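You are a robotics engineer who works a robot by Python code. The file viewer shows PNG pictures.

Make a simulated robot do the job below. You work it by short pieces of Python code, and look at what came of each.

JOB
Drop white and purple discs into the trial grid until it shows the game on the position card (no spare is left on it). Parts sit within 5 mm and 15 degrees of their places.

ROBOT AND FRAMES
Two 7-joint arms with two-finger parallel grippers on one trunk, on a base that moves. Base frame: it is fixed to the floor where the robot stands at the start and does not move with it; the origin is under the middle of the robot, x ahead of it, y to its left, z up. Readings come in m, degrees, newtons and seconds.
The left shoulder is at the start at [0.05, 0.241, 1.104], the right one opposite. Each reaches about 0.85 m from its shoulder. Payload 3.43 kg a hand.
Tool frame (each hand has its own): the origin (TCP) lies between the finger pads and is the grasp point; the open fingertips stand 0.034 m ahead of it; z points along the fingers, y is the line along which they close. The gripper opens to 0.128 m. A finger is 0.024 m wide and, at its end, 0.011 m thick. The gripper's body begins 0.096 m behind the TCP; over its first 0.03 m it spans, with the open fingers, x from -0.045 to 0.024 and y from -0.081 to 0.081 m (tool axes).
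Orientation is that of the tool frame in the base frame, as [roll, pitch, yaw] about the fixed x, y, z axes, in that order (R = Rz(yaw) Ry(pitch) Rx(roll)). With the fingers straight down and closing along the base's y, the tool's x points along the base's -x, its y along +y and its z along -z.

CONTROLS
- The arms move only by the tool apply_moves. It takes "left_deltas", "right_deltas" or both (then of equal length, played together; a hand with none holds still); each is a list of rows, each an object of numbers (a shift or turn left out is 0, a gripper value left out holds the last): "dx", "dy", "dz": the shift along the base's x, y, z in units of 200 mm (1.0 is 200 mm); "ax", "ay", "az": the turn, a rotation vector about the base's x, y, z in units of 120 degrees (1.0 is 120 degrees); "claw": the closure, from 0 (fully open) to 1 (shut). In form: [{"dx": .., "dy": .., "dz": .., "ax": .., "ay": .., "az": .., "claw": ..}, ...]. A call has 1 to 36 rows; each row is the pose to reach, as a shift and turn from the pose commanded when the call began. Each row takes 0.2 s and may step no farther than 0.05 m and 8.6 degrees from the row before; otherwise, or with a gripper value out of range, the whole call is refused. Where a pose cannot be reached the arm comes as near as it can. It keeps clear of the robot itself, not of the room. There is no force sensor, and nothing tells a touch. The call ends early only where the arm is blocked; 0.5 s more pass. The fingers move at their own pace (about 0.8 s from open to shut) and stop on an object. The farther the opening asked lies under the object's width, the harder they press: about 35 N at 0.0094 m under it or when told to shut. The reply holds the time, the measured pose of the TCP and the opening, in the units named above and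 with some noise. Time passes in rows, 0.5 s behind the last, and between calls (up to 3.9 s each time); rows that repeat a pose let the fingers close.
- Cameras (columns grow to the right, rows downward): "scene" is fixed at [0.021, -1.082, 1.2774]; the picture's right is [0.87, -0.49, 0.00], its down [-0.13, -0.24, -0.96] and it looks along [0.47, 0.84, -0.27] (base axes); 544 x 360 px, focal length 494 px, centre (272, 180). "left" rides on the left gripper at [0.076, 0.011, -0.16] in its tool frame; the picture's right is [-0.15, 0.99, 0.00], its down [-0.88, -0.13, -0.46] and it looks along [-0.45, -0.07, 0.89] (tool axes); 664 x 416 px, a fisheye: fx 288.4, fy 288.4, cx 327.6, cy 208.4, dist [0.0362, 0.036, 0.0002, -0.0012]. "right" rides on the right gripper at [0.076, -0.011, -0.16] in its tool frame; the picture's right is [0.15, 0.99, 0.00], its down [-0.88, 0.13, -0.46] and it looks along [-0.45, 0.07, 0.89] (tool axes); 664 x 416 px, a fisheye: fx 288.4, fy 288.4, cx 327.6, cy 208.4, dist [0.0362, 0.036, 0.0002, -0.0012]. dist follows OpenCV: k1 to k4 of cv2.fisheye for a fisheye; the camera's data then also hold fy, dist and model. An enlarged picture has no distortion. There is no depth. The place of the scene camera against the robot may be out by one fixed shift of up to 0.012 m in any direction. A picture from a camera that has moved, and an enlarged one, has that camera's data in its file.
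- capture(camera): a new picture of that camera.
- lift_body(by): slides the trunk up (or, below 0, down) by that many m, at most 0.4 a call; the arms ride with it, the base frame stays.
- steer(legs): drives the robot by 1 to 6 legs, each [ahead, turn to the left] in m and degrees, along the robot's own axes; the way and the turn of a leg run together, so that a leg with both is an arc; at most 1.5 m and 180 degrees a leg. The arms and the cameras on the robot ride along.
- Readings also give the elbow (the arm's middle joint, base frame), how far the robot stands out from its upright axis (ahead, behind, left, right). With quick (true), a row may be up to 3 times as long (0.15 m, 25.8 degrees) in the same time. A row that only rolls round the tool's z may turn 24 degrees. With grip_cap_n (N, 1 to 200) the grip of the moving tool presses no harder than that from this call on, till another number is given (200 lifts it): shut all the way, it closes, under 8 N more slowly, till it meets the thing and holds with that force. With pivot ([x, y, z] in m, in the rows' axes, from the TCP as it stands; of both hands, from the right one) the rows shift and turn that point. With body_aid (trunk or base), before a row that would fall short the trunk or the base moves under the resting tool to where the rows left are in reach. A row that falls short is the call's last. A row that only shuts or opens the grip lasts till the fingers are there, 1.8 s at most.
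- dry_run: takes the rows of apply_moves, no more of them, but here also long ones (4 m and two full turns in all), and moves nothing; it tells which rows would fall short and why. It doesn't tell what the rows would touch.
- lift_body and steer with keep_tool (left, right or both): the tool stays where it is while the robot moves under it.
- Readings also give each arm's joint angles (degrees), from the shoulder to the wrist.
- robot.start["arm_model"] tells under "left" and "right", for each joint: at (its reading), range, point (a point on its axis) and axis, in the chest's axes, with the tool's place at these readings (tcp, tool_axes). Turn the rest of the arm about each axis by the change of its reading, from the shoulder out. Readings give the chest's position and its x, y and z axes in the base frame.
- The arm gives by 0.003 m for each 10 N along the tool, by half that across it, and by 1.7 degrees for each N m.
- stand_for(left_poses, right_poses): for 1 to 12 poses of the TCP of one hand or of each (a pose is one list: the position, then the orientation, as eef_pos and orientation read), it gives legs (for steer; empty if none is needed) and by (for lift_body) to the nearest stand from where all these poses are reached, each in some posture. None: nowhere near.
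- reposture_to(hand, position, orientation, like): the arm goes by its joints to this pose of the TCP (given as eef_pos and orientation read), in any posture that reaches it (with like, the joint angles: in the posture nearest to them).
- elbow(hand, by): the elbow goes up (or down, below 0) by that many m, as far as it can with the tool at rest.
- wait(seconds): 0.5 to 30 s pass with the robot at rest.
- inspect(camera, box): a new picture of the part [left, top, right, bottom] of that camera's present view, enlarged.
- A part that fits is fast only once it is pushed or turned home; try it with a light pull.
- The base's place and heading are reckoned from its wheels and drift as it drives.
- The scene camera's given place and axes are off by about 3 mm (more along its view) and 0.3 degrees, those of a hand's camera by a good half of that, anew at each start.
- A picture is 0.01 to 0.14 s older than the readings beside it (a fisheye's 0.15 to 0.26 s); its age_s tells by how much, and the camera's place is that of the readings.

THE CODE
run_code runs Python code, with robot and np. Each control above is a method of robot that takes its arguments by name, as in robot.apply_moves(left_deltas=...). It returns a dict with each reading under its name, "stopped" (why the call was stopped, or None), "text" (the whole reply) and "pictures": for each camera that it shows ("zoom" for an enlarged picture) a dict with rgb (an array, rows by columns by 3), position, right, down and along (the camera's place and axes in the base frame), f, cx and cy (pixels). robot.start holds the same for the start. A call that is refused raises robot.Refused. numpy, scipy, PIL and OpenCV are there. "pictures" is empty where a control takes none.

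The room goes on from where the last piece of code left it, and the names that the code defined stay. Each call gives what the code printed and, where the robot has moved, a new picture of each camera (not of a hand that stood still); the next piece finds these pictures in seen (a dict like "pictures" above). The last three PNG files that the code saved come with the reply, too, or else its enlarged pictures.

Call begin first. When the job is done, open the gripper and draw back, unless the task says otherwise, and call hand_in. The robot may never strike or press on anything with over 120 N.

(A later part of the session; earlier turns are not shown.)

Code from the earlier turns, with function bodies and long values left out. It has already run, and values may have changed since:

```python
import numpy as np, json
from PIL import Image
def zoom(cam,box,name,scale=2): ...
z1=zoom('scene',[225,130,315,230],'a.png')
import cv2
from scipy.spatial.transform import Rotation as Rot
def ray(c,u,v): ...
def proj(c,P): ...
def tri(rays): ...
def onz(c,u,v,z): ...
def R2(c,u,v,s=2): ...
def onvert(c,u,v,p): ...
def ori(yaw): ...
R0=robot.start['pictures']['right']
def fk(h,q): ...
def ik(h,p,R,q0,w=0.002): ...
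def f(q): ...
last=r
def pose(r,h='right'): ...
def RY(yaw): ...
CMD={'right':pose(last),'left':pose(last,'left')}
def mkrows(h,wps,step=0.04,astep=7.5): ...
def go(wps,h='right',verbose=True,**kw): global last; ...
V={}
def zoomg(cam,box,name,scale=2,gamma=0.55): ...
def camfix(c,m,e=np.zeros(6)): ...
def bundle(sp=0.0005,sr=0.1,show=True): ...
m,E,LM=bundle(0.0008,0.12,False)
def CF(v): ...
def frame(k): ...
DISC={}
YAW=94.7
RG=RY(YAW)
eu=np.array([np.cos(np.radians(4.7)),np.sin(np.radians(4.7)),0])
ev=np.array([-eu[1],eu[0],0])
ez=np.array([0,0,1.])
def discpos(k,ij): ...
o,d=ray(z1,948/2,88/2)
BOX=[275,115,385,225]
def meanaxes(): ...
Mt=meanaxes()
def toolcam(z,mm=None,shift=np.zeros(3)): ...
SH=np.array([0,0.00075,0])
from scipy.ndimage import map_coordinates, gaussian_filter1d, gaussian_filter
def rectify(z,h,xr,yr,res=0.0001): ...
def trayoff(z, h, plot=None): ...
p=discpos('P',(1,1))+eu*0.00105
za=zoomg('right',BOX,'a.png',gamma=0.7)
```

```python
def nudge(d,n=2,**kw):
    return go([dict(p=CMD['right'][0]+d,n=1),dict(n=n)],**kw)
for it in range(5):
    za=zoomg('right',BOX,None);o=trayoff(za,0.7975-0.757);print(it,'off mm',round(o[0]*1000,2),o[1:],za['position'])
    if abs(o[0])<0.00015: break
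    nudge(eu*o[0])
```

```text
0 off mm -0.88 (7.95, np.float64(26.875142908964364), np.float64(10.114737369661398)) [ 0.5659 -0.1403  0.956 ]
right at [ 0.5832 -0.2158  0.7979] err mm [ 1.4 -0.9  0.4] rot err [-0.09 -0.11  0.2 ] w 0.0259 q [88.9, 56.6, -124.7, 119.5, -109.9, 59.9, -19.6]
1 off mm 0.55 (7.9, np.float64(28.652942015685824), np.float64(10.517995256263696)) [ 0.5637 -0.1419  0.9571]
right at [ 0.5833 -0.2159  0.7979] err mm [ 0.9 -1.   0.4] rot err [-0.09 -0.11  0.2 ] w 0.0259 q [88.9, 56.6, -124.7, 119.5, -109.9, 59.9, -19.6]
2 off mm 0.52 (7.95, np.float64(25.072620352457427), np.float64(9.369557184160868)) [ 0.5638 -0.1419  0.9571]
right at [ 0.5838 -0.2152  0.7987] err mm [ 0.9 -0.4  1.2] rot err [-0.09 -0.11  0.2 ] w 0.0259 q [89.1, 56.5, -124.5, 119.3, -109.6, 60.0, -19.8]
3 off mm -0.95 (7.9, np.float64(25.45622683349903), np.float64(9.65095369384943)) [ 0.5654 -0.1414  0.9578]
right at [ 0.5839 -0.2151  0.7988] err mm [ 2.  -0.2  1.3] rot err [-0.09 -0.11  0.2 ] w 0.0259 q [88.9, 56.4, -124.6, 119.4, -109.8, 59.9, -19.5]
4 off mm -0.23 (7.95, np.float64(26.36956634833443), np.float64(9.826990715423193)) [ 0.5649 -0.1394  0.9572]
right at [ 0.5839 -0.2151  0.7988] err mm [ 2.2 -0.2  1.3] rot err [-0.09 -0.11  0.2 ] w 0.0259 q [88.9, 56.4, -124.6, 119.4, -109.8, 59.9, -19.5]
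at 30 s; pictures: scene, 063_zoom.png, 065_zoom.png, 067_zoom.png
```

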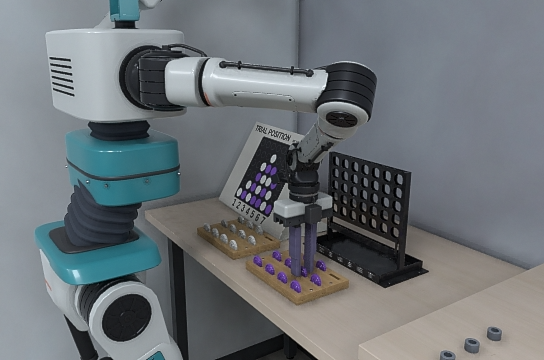

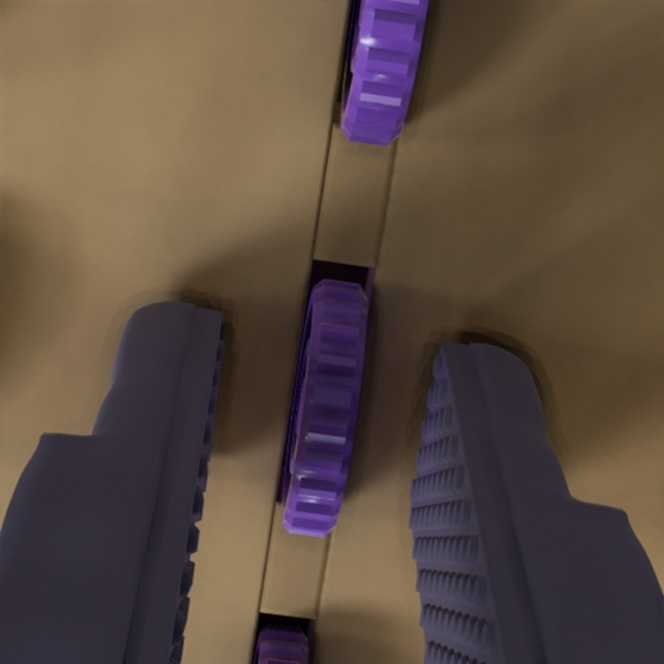

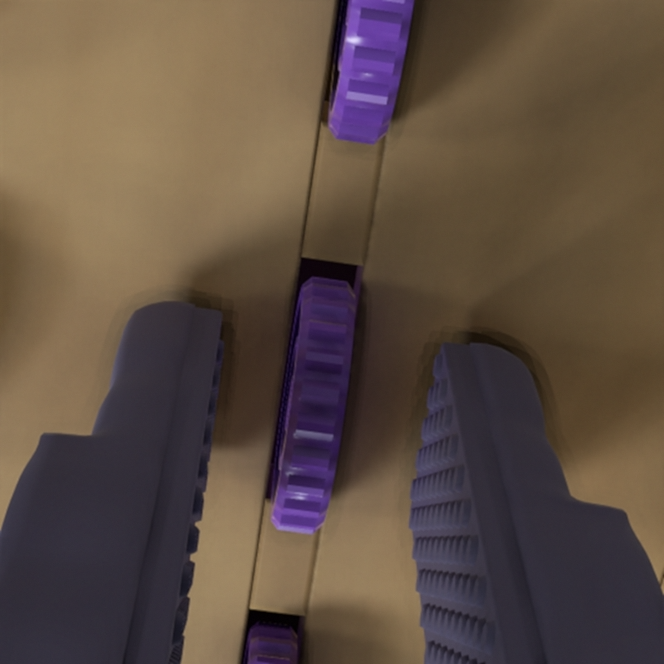

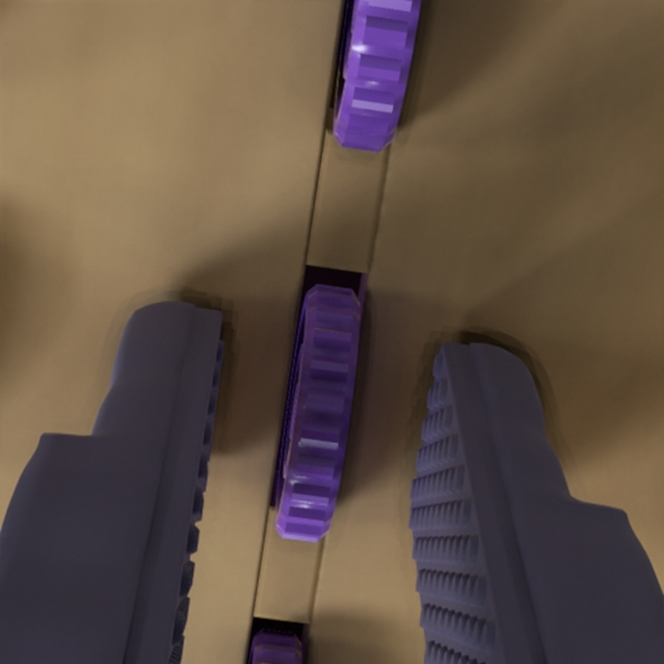

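```python
pc=CMD['right'][0].copy()
def meas():
    z=zoomg('right',BOX,None);o=trayoff(z,0.7975-0.757);return -o[0]*1000,z
print('ramp')
for k in [0.3,0.6,0.9,1.2,1.5,1.8,2.1,1.8,1.5,1.2,0.9,0.6,0.3,0,-0.3,-0.6]:
    r=go([dict(p=pc+eu*k/1000,n=1),dict(n=2)],verbose=False);u,z=meas()
    print(k,round(u,2),'cam',round((z['position']-pc)@eu*1000+11,2),'tcp',round((np.array(r['right_eef_pos'])-pc)@eu*1000,2),r['right_joint angles'],r['chest position'])
print('return tests')
for d in [ez*0.005,ez*0.005,ez*0.005,eu*0.003,eu*0.003,-eu*0.003,-eu*0.003]:
    r=go([dict(p=pc+d,n=1),dict(n=1),dict(p=pc,n=2),dict(n=2)],verbose=False);u,z=meas()
    print(d,round(u,2),'cam',round((z['position']-pc)@eu*1000+11,2),'tcp',round((np.array(r['right_eef_pos'])-pc)@eu*1000,2),r['right_joint angles'],r['chest position'])
Image.fromarray(z['rgb']).save('a.png')
```

```text
ramp
0.3 -1.35 cam -1.57 tcp -0.49 [88.8, 56.6, -124.6, 119.7, -110.1, 60.0, -19.4] [0.2092, 0.0009, 1.2057]
0.6 -0.57 cam -0.51 tcp 0.93 [88.9, 56.7, -124.6, 119.5, -109.9, 59.9, -19.6] [0.2092, 0.0009, 1.2057]
0.9 -0.47 cam -0.61 tcp 0.93 [88.9, 56.7, -124.6, 119.5, -109.9, 59.9, -19.6] [0.2092, 0.0009, 1.2057]
1.2 0.23 cam 0.51 tcp 1.02 [88.8, 56.5, -124.5, 119.4, -109.8, 60.0, -19.5] [0.2092, 0.0008, 1.2057]
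1.5 1.6 cam 1.46 tcp 1.74 [88.8, 56.4, -124.4, 119.2, -109.7, 60.0, -19.7] [0.2092, 0.0008, 1.2057]
1.8 1.0 cam 1.36 tcp 1.54 [88.8, 56.4, -124.4, 119.2, -109.7, 60.0, -19.7] [0.2092, 0.0009, 1.2057]
2.1 1.0 cam 1.46 tcp 1.63 [88.8, 56.4, -124.4, 119.2, -109.7, 60.0, -19.7] [0.2092, 0.0009, 1.2057]
1.8 1.03 cam 1.46 tcp 1.63 [88.8, 56.4, -124.4, 119.2, -109.7, 60.0, -19.7] [0.2092, 0.0009, 1.2057]
1.5 1.03 cam 1.46 tcp 1.64 [88.8, 56.4, -124.4, 119.2, -109.7, 60.0, -19.7] [0.2092, 0.0009, 1.2057]
1.2 0.4 cam 0.62 tcp 1.31 [88.8, 56.6, -124.5, 119.3, -109.8, 60.0, -19.8] [0.2092, 0.0009, 1.2057]
0.9 0.48 cam 0.72 tcp 1.4 [88.8, 56.6, -124.5, 119.3, -109.8, 60.0, -19.8] [0.2092, 0.0008, 1.2057]
0.6 0.48 cam 0.72 tcp 1.4 [88.8, 56.6, -124.5, 119.3, -109.8, 60.0, -19.8] [0.2092, 0.0009, 1.2057]
0.3 -0.37 cam -0.11 tcp 1.46 [88.8, 56.6, -124.5, 119.5, -109.9, 60.0, -19.5] [0.2092, 0.0008, 1.2057]
0 -1.32 cam -0.93 tcp -0.06 [88.7, 56.5, -124.5, 119.7, -110.1, 60.0, -19.3] [0.2092, 0.0009, 1.2057]
-0.3 -1.27 cam -0.83 tcp 0.04 [88.7, 56.5, -124.5, 119.7, -110.1, 60.0, -19.3] [0.2092, 0.0009, 1.2057]
-0.6 -1.22 cam -0.84 tcp 0.04 [88.7, 56.6, -124.5, 119.7, -110.1, 60.0, -19.3] [0.2092, 0.0009, 1.2057]
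return tests
[0.    0.    0.005] -1.15 cam -1.31 tcp 0.29 [88.6, 56.7, -124.4, 119.6, -110.1, 60.1, -19.5] [0.2092, 0.0008, 1.2057]
[0.    0.    0.005] -0.9 cam -0.65 tcp -0.73 [88.5, 56.7, -124.2, 119.6, -110.1, 60.2, -19.4] [0.2092, 0.0008, 1.2057]
[0.    0.    0.005] -1.15 cam -0.65 tcp -0.83 [88.3, 56.7, -124.1, 119.6, -110.2, 60.2, -19.4] [0.2092, 0.0009, 1.2057]
[0.003  0.0002 0.    ] -0.67 cam -0.24 tcp -0.22 [89.6, 56.4, -125.1, 119.8, -109.6, 59.9, -19.3] [0.2086, 0.0006, 1.2027]
[0.003  0.0002 0.    ] -0.77 cam -0.74 tcp -0.77 [89.6, 56.6, -125.1, 119.9, -109.7, 59.9, -19.4] [0.2086, 0.0005, 1.2027]
[-0.003  -0.0002 -0.    ] -0.97 cam -0.3 tcp -0.44 [88.6, 57.2, -123.4, 120.0, -109.7, 61.0, -19.8] [0.2087, 0.0001, 1.201]
[-0.003  -0.0002 -0.    ] -1.17 cam -0.6 tcp -0.64 [88.5, 57.2, -123.3, 120.1, -109.8, 61.0, -19.8] [0.2087, 0.0002, 1.201]
at 51 s; pictures: scene, a.png
```

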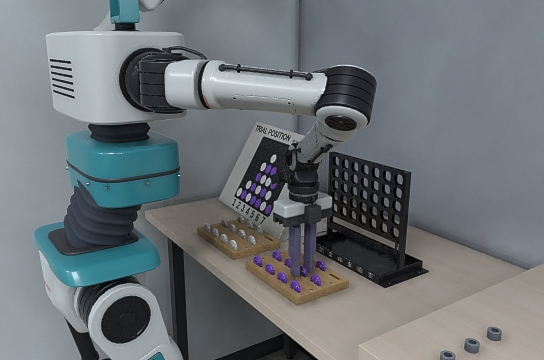

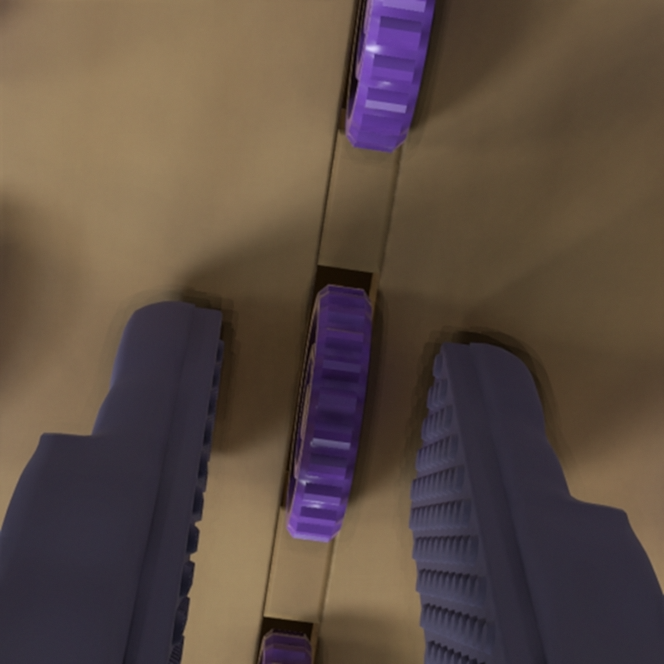

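```python
def center_tray(zt,tol=0.0003,maxit=6,verbose=True):
    hist=[]
    for it in range(maxit):
        z=zoomg('right',BOX,None);o=trayoff(z,CMD['right'][0][2]-zt);hist.append(round(o[0]*1000,2))
        if abs(o[0])<tol: break
        assert abs(o[0])<0.004 and o[2]>4 and o[3]>2,o
        nudge(eu*o[0]*0.8,verbose=False)
    if verbose: print('tray offsets',hist,np.round(o[1:],1))
    return z
z=center_tray(0.757)
r=go([dict(claw=1.0,n=1),dict(n=4)],grip_cap_n=12)
za=zoomg('right',BOX,'a.png',gamma=0.7)
p=CMD['right'][0]
go([dict(p=p+ez*0.016,step=0.004),dict(p=p+ez*0.05,step=0.02),dict(n=2)])
zb=zoomg('right',BOX,'b.png',gamma=0.7)
zc=zoomg('scene',[265,215,335,285],'c.png',gamma=1)
```

```text
tray offsets [np.float64(1.17), np.float64(0.37), np.float64(-0.58), np.float64(-0.38), np.float64(-0.43), np.float64(0.9)] [ 7.9 26.1  9.9]
right at [ 0.5825 -0.2145  0.7981] err mm [-0.1  0.3  0.6] rot err [-0.09 -0.11  0.2 ] w 0.0057 q [88.4, 57.1, -123.2, 119.9, -109.7, 61.1, -19.9]
right at [ 0.5817 -0.2152  0.8488] err mm [-0.9 -0.4  1.3] rot err [-0.09 -0.11  0.2 ] w 0.0057 q [94.3, 61.0, -120.0, 125.0, -103.9, 67.5, -21.9]
at 59 s; pictures: scene, right, a.png, b.png, c.png
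```

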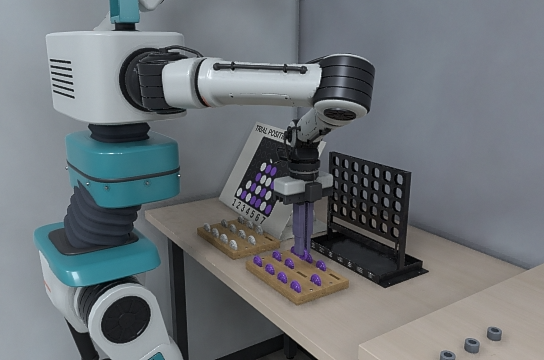

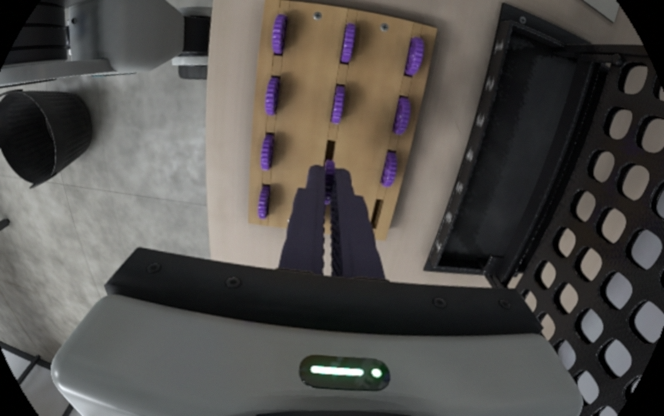

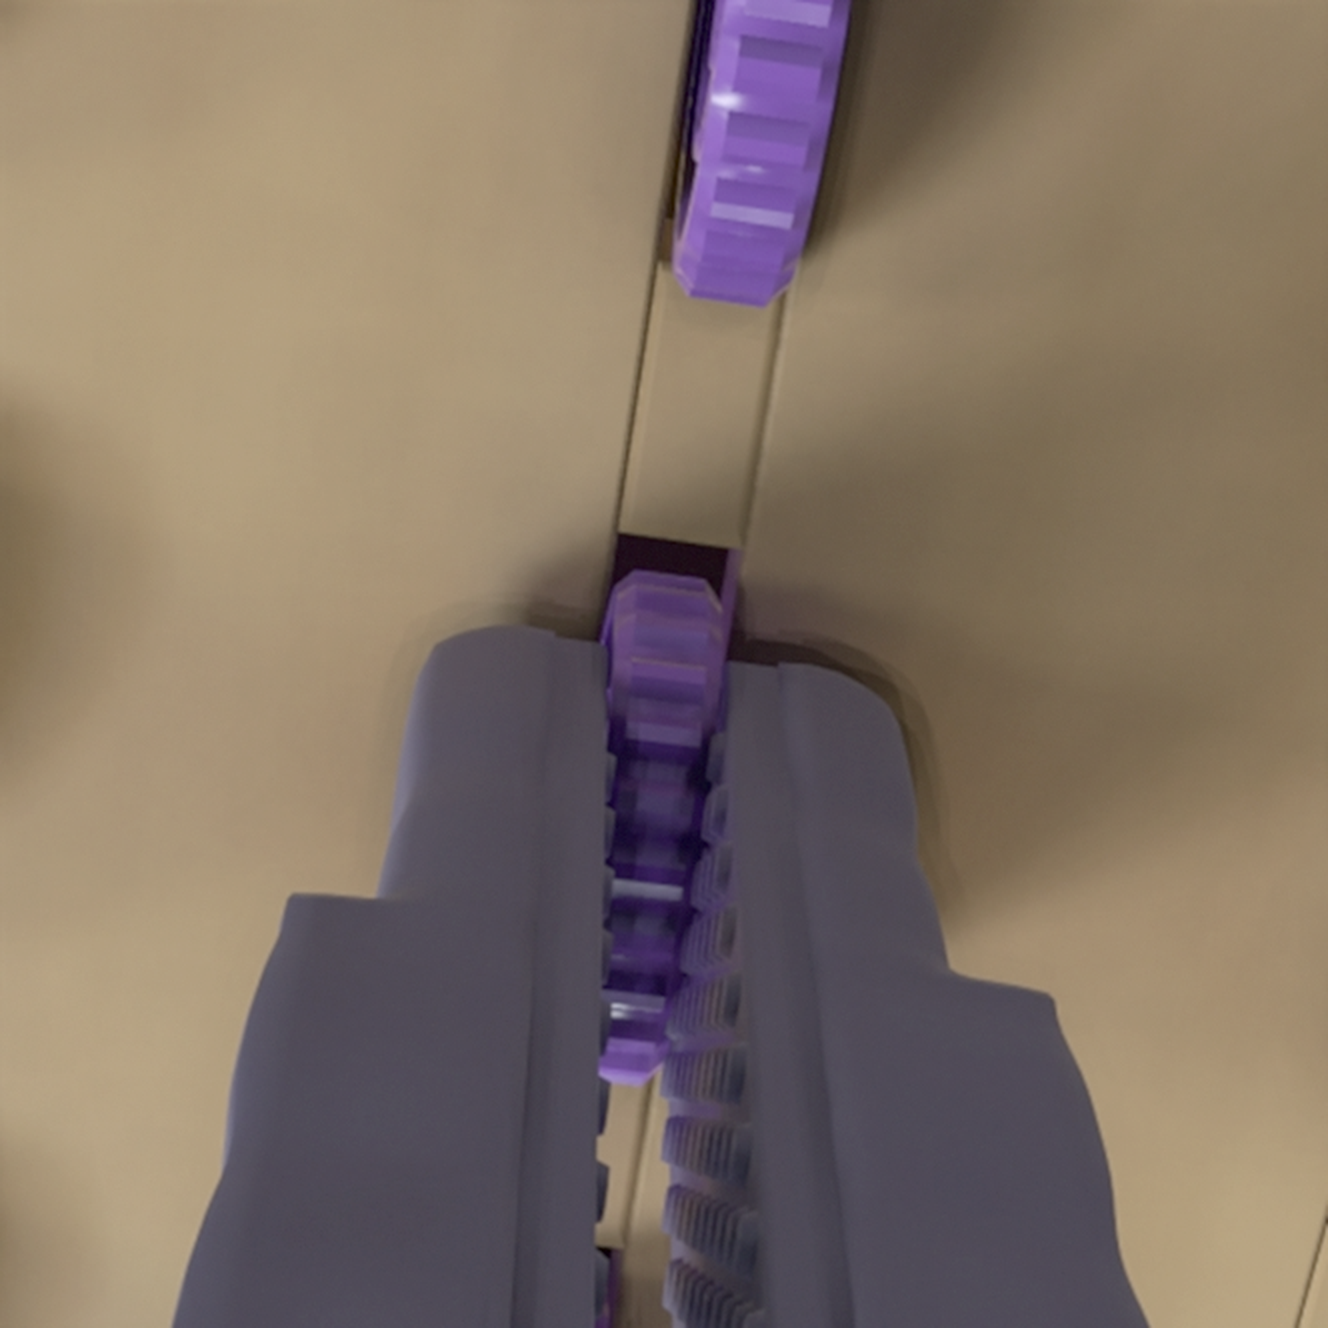

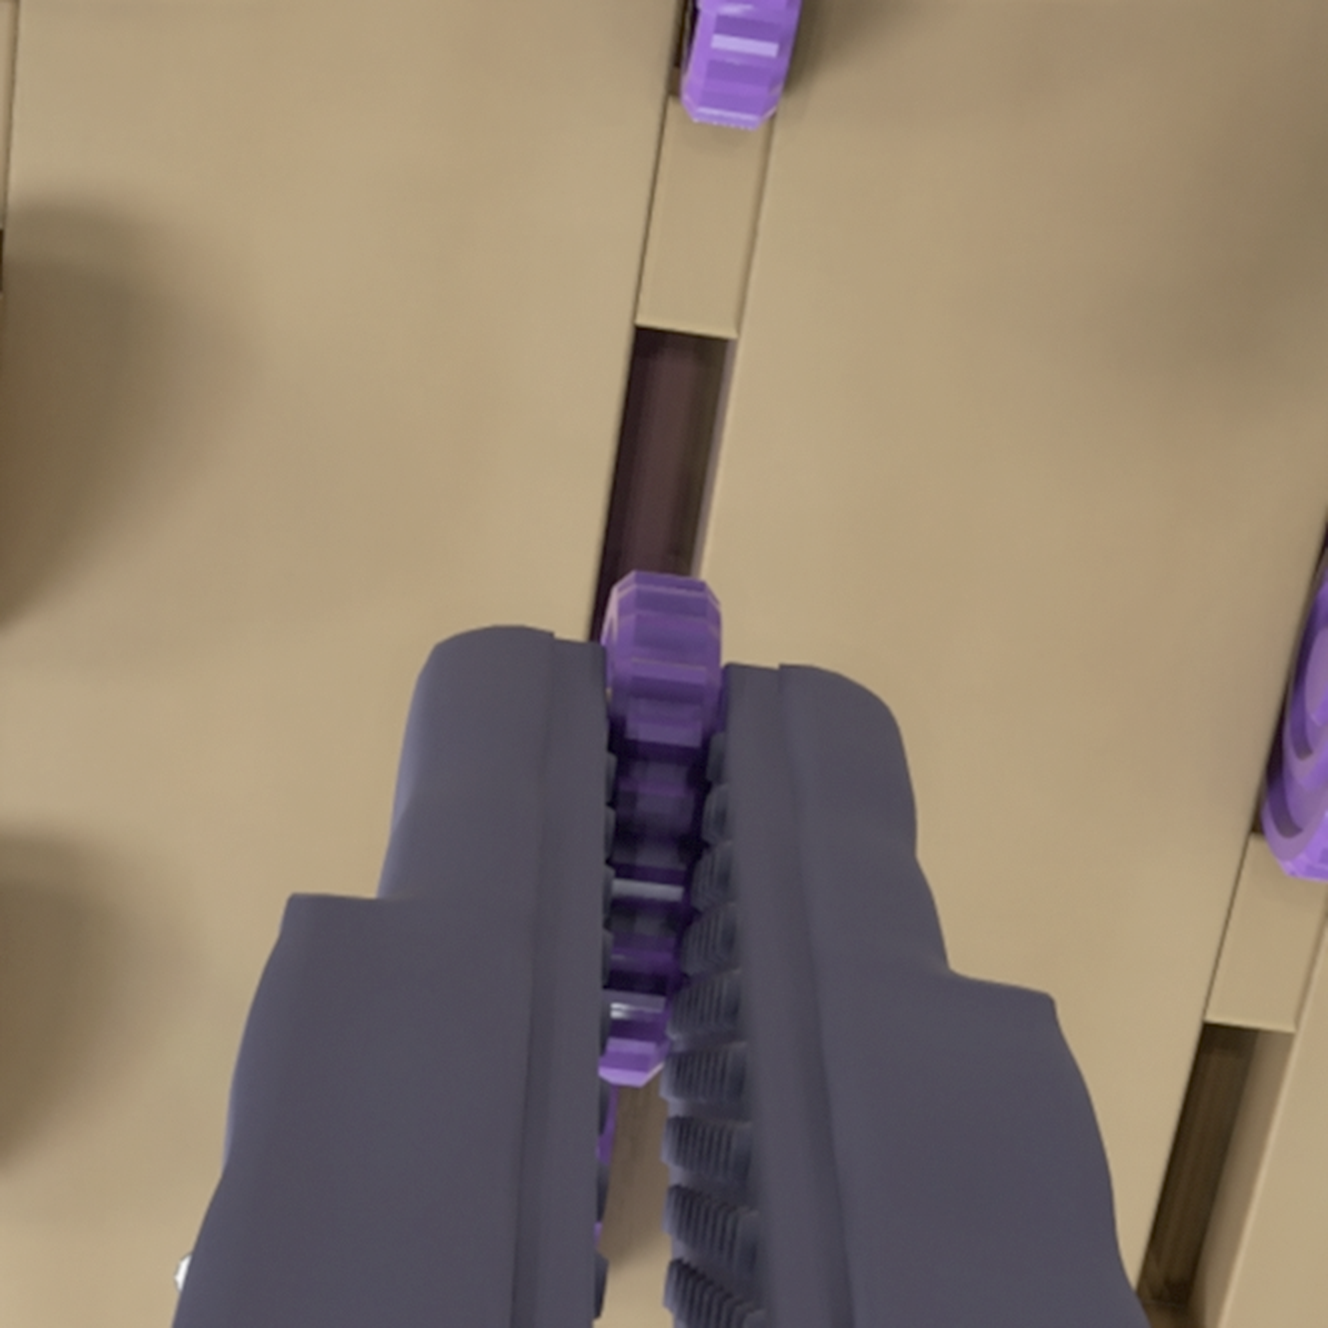

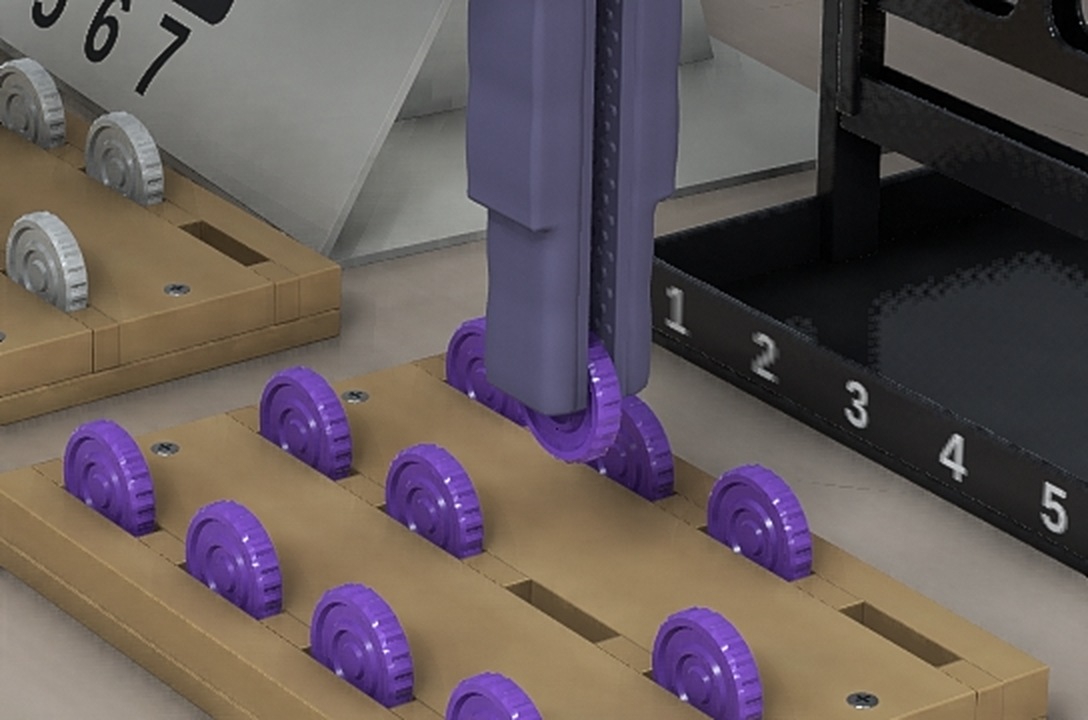

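```python
def discintool(z,a,b,r=0.0162):
    tc=toolcam(z,shift=SH);A=[];B=[]
    for s,uv in ((1,a),(-1,b)):
        p,d=R2(tc,*uv);d2_=np.array([d[0],d[2]]);d2_/=np.linalg.norm(d2_);n=np.array([-d2_[1],d2_[0]])
        A.append(n);B.append(n@p[[0,2]]+s*r)
    return np.linalg.solve(A,B)
print('disc centre x,z in tool',discintool(zb,(672,575),(628,1083)))
tc=toolcam(zb,shift=SH)
for uv in [(636,571),(707,580),(606,640),(722,660)]: print(onz(tc,uv[0]/2,uv[1]/2,0.040 if uv[1]<600 else 0.030))
Dm=np.mean([LM[f'D{i}'] for i in range(1,7)],0);PITCH=np.linalg.norm(LM['D1']-LM['D6'])/5;print(Dm,PITCH)
ZG=0.990
def colpos(c): 
    p=Dm-ev*(c-4)*PITCH;p[2]=ZG;return p
p=CMD['right'][0];q=colpos(4)+eu*0.001
go([dict(p=[p[0]+0.02,p[1],1.09]),dict(p=[q[0],q[1],1.09]),dict(p=[q[0],q[1],ZG+0.062],step=0.015),dict(n=3)])
za=zoomg('right',BOX,'a.png',gamma=0.55)
im,xs,ys=rectify(za,0.062,(-0.02,0.06),(-0.015,0.015),0.00006)
Image.fromarray((255*(im/255.)**0.55).astype(np.uint8)).save('b.png')
zc=zoomg('scene',[325,115,415,185],'c.png',gamma=0.8)
```

```text
disc centre x,z in tool [-0.0018  0.0392]
[ 0.0149 -0.0023  0.04  ]
[0.015  0.0022 0.04  ]
[ 0.0136 -0.0038  0.03  ]
[0.0133 0.0032 0.03  ]
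[ 0.7897 -0.1715  0.9901] 0.035574426007732814
right at [ 0.7895 -0.1718  1.0529] err mm [-1.2 -0.4  0.9] rot err [ 0.01 -0.1   0.2 ] w 0.0057 q [107.0, 35.3, -102.7, 73.4, -76.0, 91.4, -51.3]
at 63 s; pictures: scene, right, a.png, b.png, c.png
```

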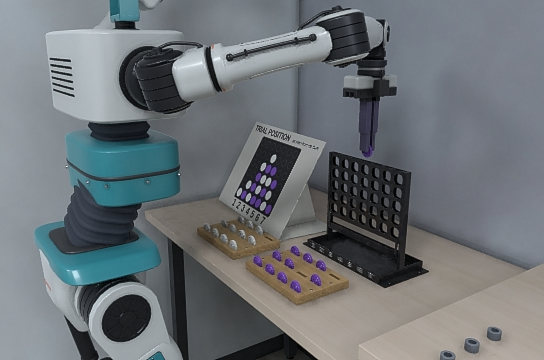

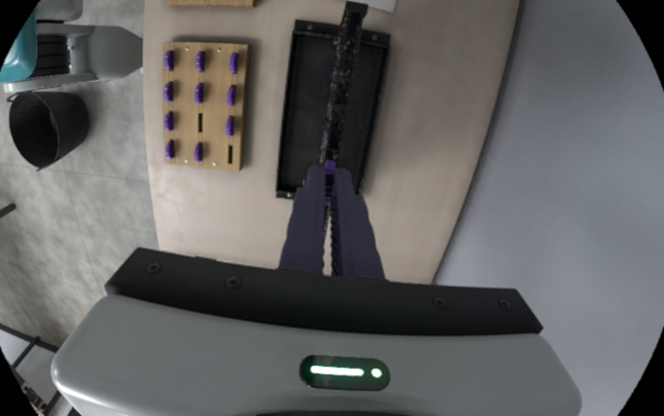

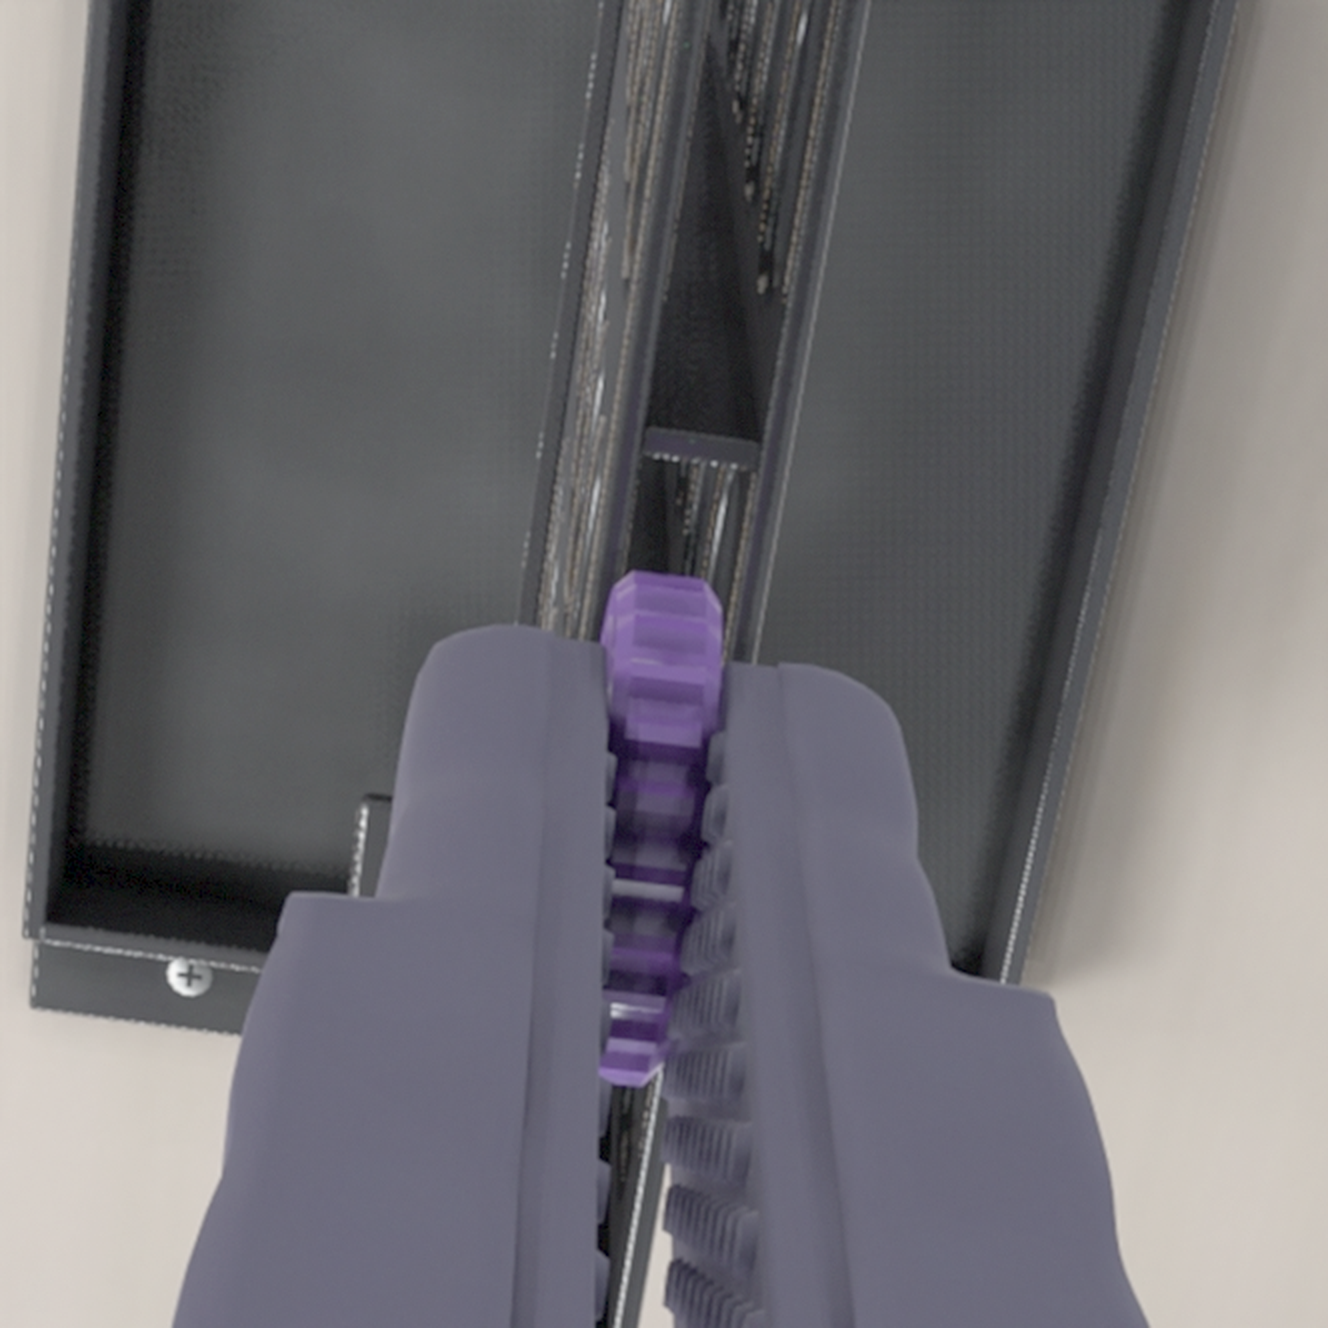

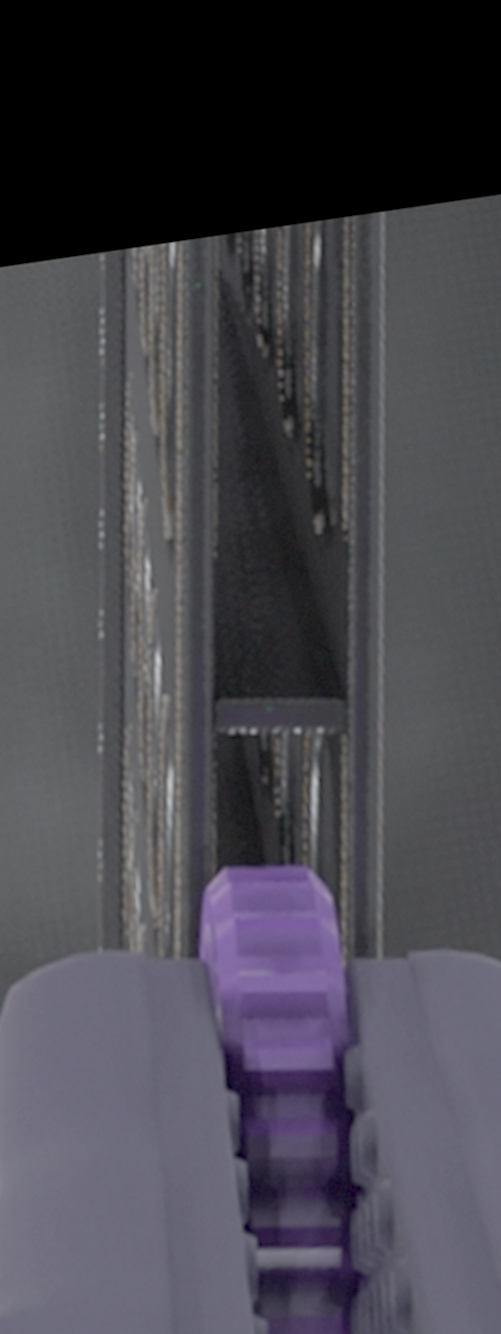

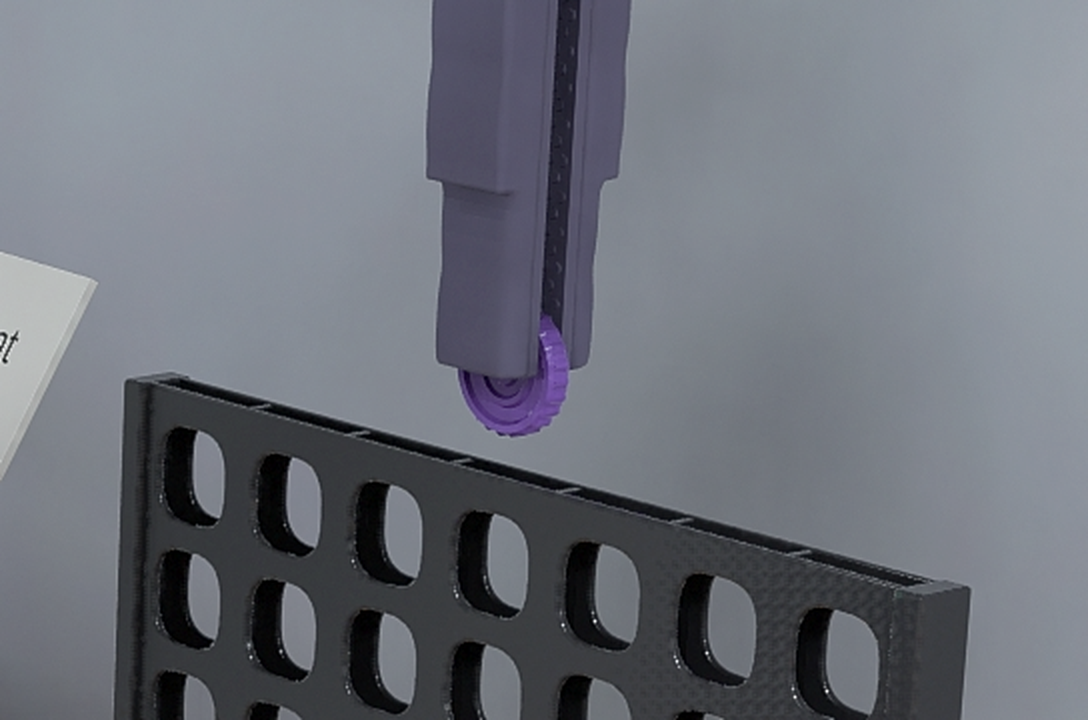

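```python
from PIL import ImageDraw
def gprofile(z,h,xr=(0.021,0.042)):
    im,xs,ys=rectify(z,h,xr,(-0.012,0.012),0.00005)
    g=(im.astype(float)/255)**0.55;g=g.mean(2);return np.median(g,0),ys
def plotprof(profs,name):
    W=Image.new('RGB',(1443,600),'white');d=ImageDraw.Draw(W)
    for k in range(-12,13): d.line([(720+k*60,0),(720+k*60,600)],fill=(200,200,200) if k else (0,0,0));d.text((722+k*60,2),str(k),fill=0)
    for g,c in zip(profs,['red','blue','green','orange','purple','black']): d.line([(i*3,600-(v-0.1)*1200) for i,v in enumerate(g)],fill=c,width=2)
    W.save(name)
def overlay(z,h,off=None,xr=(-0.005,0.045),res=0.00008):
    im,xs,ys=rectify(z,h,xr,(-0.012,0.012),res)
    I=Image.fromarray((255*(im/255.)**0.5).astype(np.uint8));d=ImageDraw.Draw(I)
    for y in (-0.00395,0.00395):
        u=(y+0.012)/res
        for v in range(0,I.height,40): d.line([(u,v),(u,v+10)],fill=(0,255,0))
        if off is not None:
            u=(y+off+0.012)/res
            for v in range(20,I.height,40): d.line([(u,v),(u,v+8)],fill=(255,0,0))
    v=(xr[1]-PITCH/2)/res;d.line([(0,v),(30,v)],fill=(0,255,0));d.line([(I.width-30,v),(I.width,v)],fill=(0,255,0))
    return I
g0,ys=gprofile(za,0.062)
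go([dict(p=CMD['right'][0]+eu*0.0016+ev*0.0008-ez*0.005,n=2),dict(n=3)])
za2=zoomg('right',BOX,None);g1,ys=gprofile(za2,0.057)
plotprof([g0,g1],'a.png');overlay(za2,0.057,res=0.00005).save('b.png')
zc=zoomg('scene',[340,130,400,175],'c.png',gamma=0.8)
```

```text
right at [ 0.7915 -0.1718  1.0477] err mm [-0.8 -1.3  0.7] rot err [-0.09 -0.11  0.2 ] w 0.0057 q [106.4, 35.0, -102.8, 72.9, -76.2, 90.9, -51.6]
at 64 s; pictures: scene, right, a.png, b.png, c.png
```

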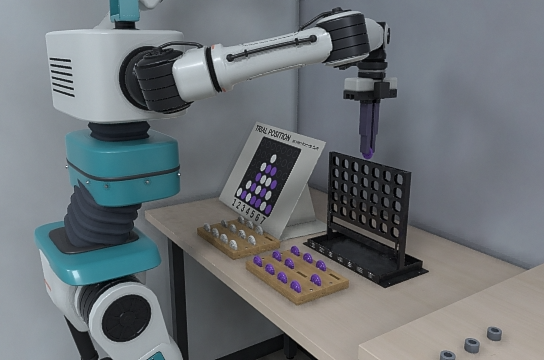

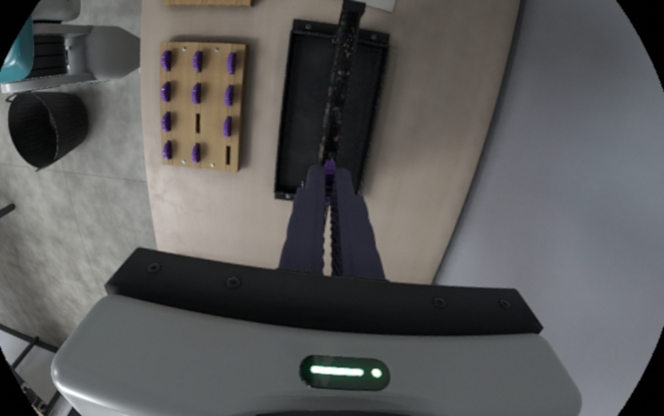

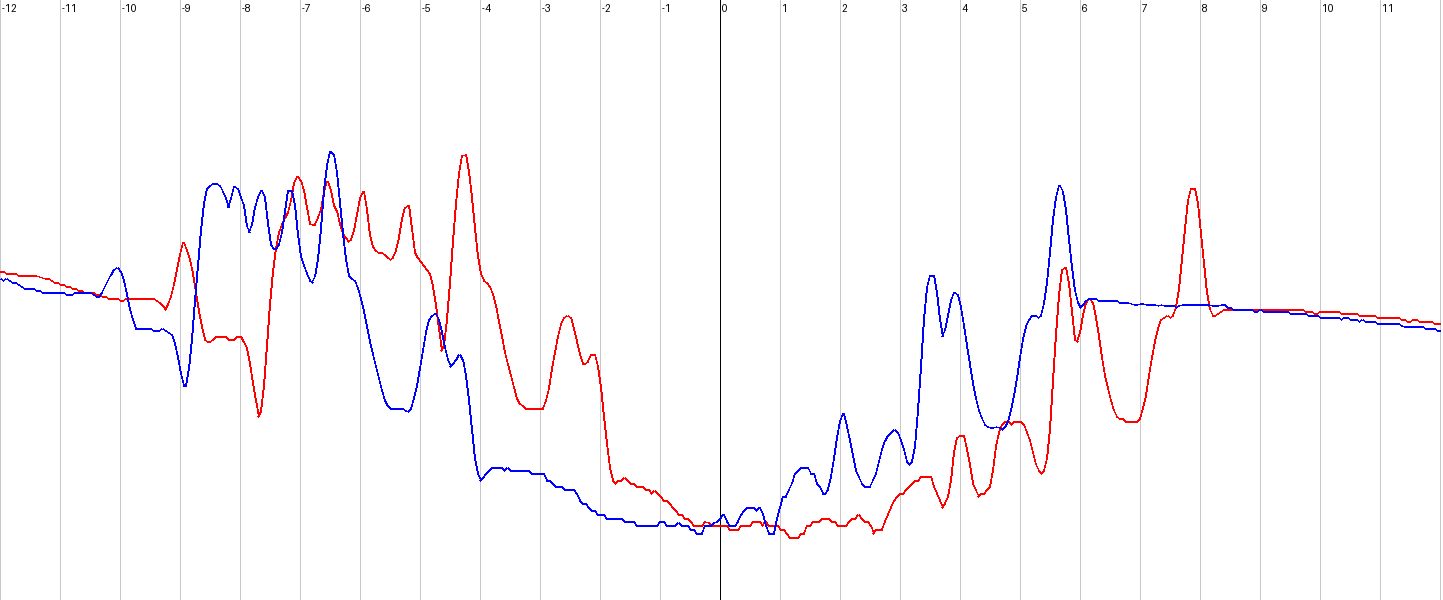

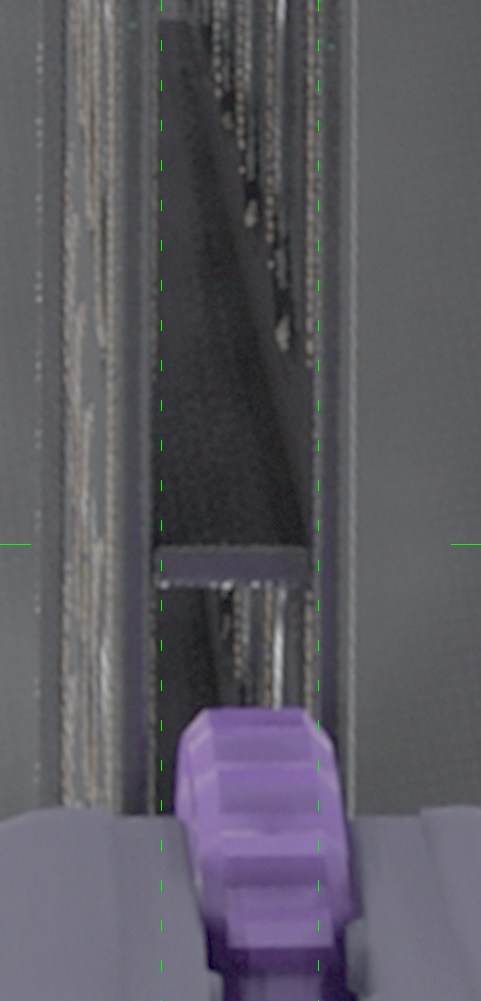

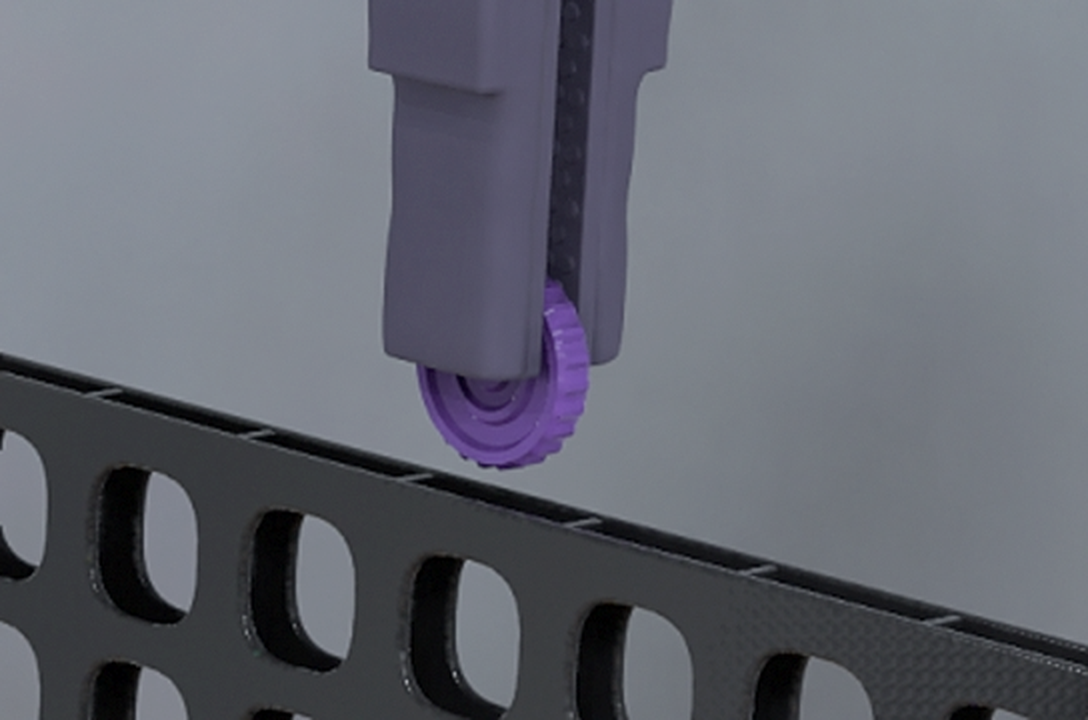

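```python
C0=-0.00037
offs=np.r_[np.arange(-6.3,-3.75,0.05),np.arange(3.6,6.35,0.05)]/1000
NL=len(np.arange(-6.3,-3.75,0.05))
def nrm(v):
    a,b=v[:NL]-v[:NL].mean(),v[NL:]-v[NL:].mean()
    return np.r_[a/np.linalg.norm(a),b/np.linalg.norm(b)]/np.sqrt(2)
TPL=nrm(np.interp(C0+offs,ys,g1))
def gridoff(z,h,xr=(0.021,0.042)):
    g,ys=gprofile(z,h,xr);cs=np.arange(-0.005,0.005,0.00002)
    s=np.array([TPL@nrm(np.interp(c+offs,ys,g)) for c in cs]);i=s.argmax()
    s2=s[np.abs(cs-cs[i])>0.0006].max()
    return cs[i],s[i],s2
print(gridoff(za,0.062),gridoff(za2,0.057))
def center_grid(tol=0.00025,maxit=10,xr=(0.021,0.042)):
    hist=[]
    for it in range(maxit):
        z=zoomg('right',BOX,None);o=gridoff(z,CMD['right'][0][2]-ZG,xr);hist.append(round(float(o[0]*1000),2))
        if not(o[1]>0.6 and o[1]-o[2]>0.08): print('weak match',o);return z,None
        if abs(o[0])<tol: break
        nudge(eu*o[0]*0.7,verbose=False)
    print('grid offsets',hist,np.round(o[1:],2));return z,o[0]
nudge(-ez*0.002)
z,o=center_grid()
assert o is not None and abs(o)<0.0003
go([dict(p=CMD['right'][0]-ez*0.006,n=3),dict(n=2)])
z=zoomg('right',BOX,None);h=CMD['right'][0][2]-ZG;o=gridoff(z,h);print(h,o)
overlay(z,h,o[0],res=0.00005).save('b.png')
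zc=zoomg('scene',[340,130,400,175],'c.png',gamma=0.8)
```

```text
(np.float64(0.0018400000000000178), np.float64(0.9983249634656413), np.float64(0.5391649978411454)) (np.float64(-0.000379999999999988), np.float64(0.9989397962637905), np.float64(0.5717775736367741))
right at [ 0.7924 -0.1719  1.0461] err mm [ 0.1 -1.4  1.1] rot err [ 0.01 -0.1   0.2 ] w 0.0057 q [106.1, 35.0, -102.9, 72.7, -76.3, 90.7, -51.7]
grid offsets [-1.26, -0.24] [0.99 0.56]
right at [ 0.791  -0.1707  1.0396] err mm [-0.4 -0.2  0.6] rot err [-0.09 -0.11  0.2 ] w 0.0057 q [105.6, 35.1, -103.0, 73.3, -76.7, 90.0, -51.3]
0.049000000000000155 (np.float64(-0.0004599999999999882), np.float64(0.9931733810788712), np.float64(0.564040673627202))
at 67 s; pictures: scene, right, b.png, c.png
```

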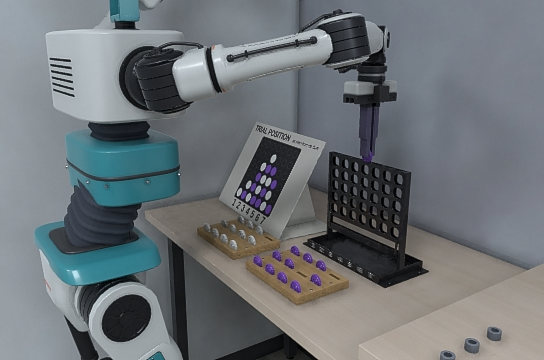

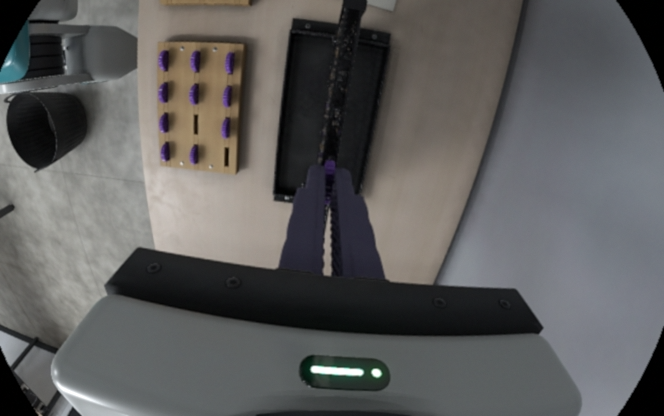

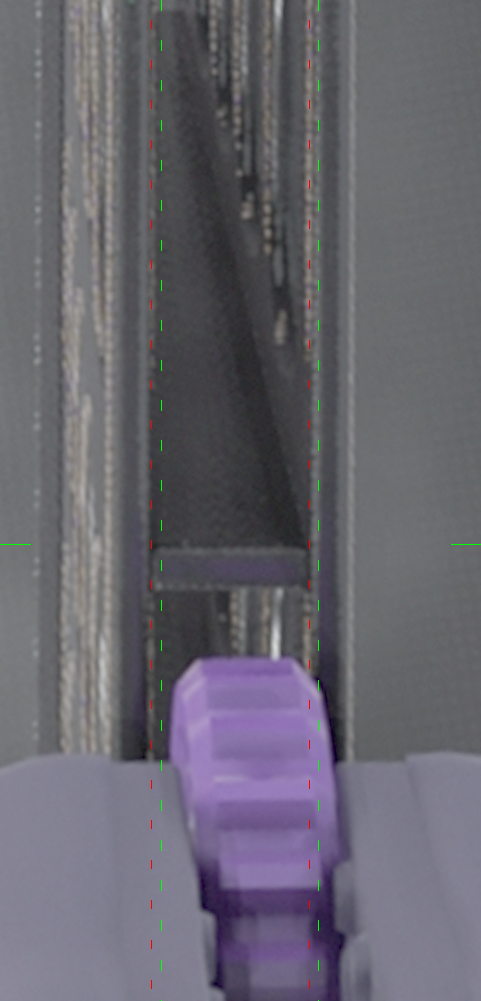

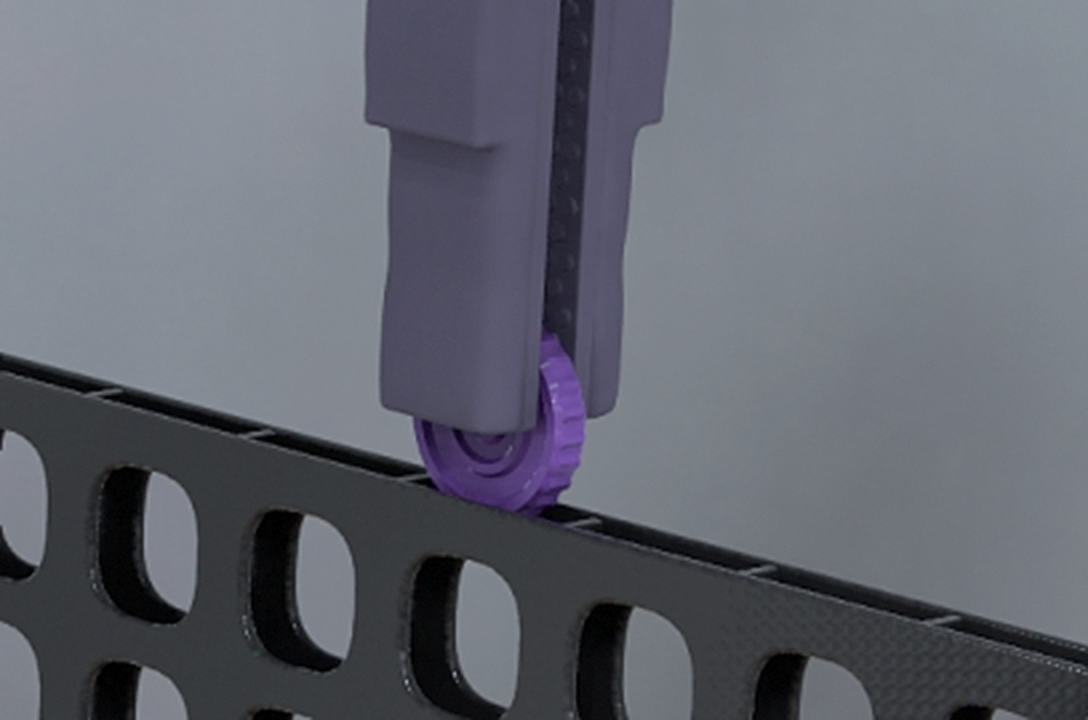

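```python
def discedges(z):
    # grey profile along the disc's rim, in the picture; used to detect slip in the jaws
    t=np.linspace(0,1,330);a=np.array([676,520])/2;b=np.array([626,1130])/2
    P=a+(b-a)*t[:,None];g=z['rgb'].astype(float)
    return np.mean([[map_coordinates(g[...,c],[P[:,1],P[:,0]+k],order=1) for c in range(3)] for k in range(-6,7,2)],0).T
def slip(z0,z1):
    a=np.gradient(gaussian_filter1d(np.log(discedges(z0).sum(1)+20),1.0))[35:300];b=np.gradient(gaussian_filter1d(np.log(discedges(z1).sum(1)+20),1.0))
    s=[np.corrcoef(a,b[35+k:300+k])[0,1] for k in range(-25,26)];i=int(np.argmax(s));return i-25,round(float(s[i]),2)
zpre=z
go([dict(p=CMD['right'][0]-ez*0.010-eu*0.0002,n=4),dict(n=2)])
z=zoomg('right',BOX,'a.png',scale=1);h=CMD['right'][0][2]-ZG;o=gridoff(z,h);print(h,o,slip(za2,z),slip(za2,zpre))
zc=zoomg('scene',[340,130,400,175],'b.png',gamma=0.8,scale=1.5)
assert abs(slip(za2,z)[0])<=3 and abs(last['right_eef_pos'][2]-CMD['right'][0][2])<0.003
go([dict(claw=0.85,n=1),dict(n=4)])
zc=zoomg('scene',[305,140,425,285],'c.png',gamma=0.8)
```

```text
right at [ 0.7929 -0.1698  1.03  ] err mm [1.7 0.7 1. ] rot err [-0.09 -0.11  0.2 ] w 0.0057 q [104.8, 35.3, -103.2, 73.6, -77.2, 89.1, -51.2]
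0.039000000000000146 (np.float64(-0.0005199999999999884), np.float64(0.9837566182076433), np.float64(0.5661014434694744)) (0, 0.99) (0, 1.0)
right at [ 0.7918 -0.1708  1.0297] err mm [ 0.6 -0.3  0.7] rot err [-0.09 -0.11  0.2 ] w 0.0195 q [104.7, 35.3, -103.2, 73.7, -77.2, 89.0, -51.1]
at 69 s; pictures: scene, right, a.png, b.png, c.png
```

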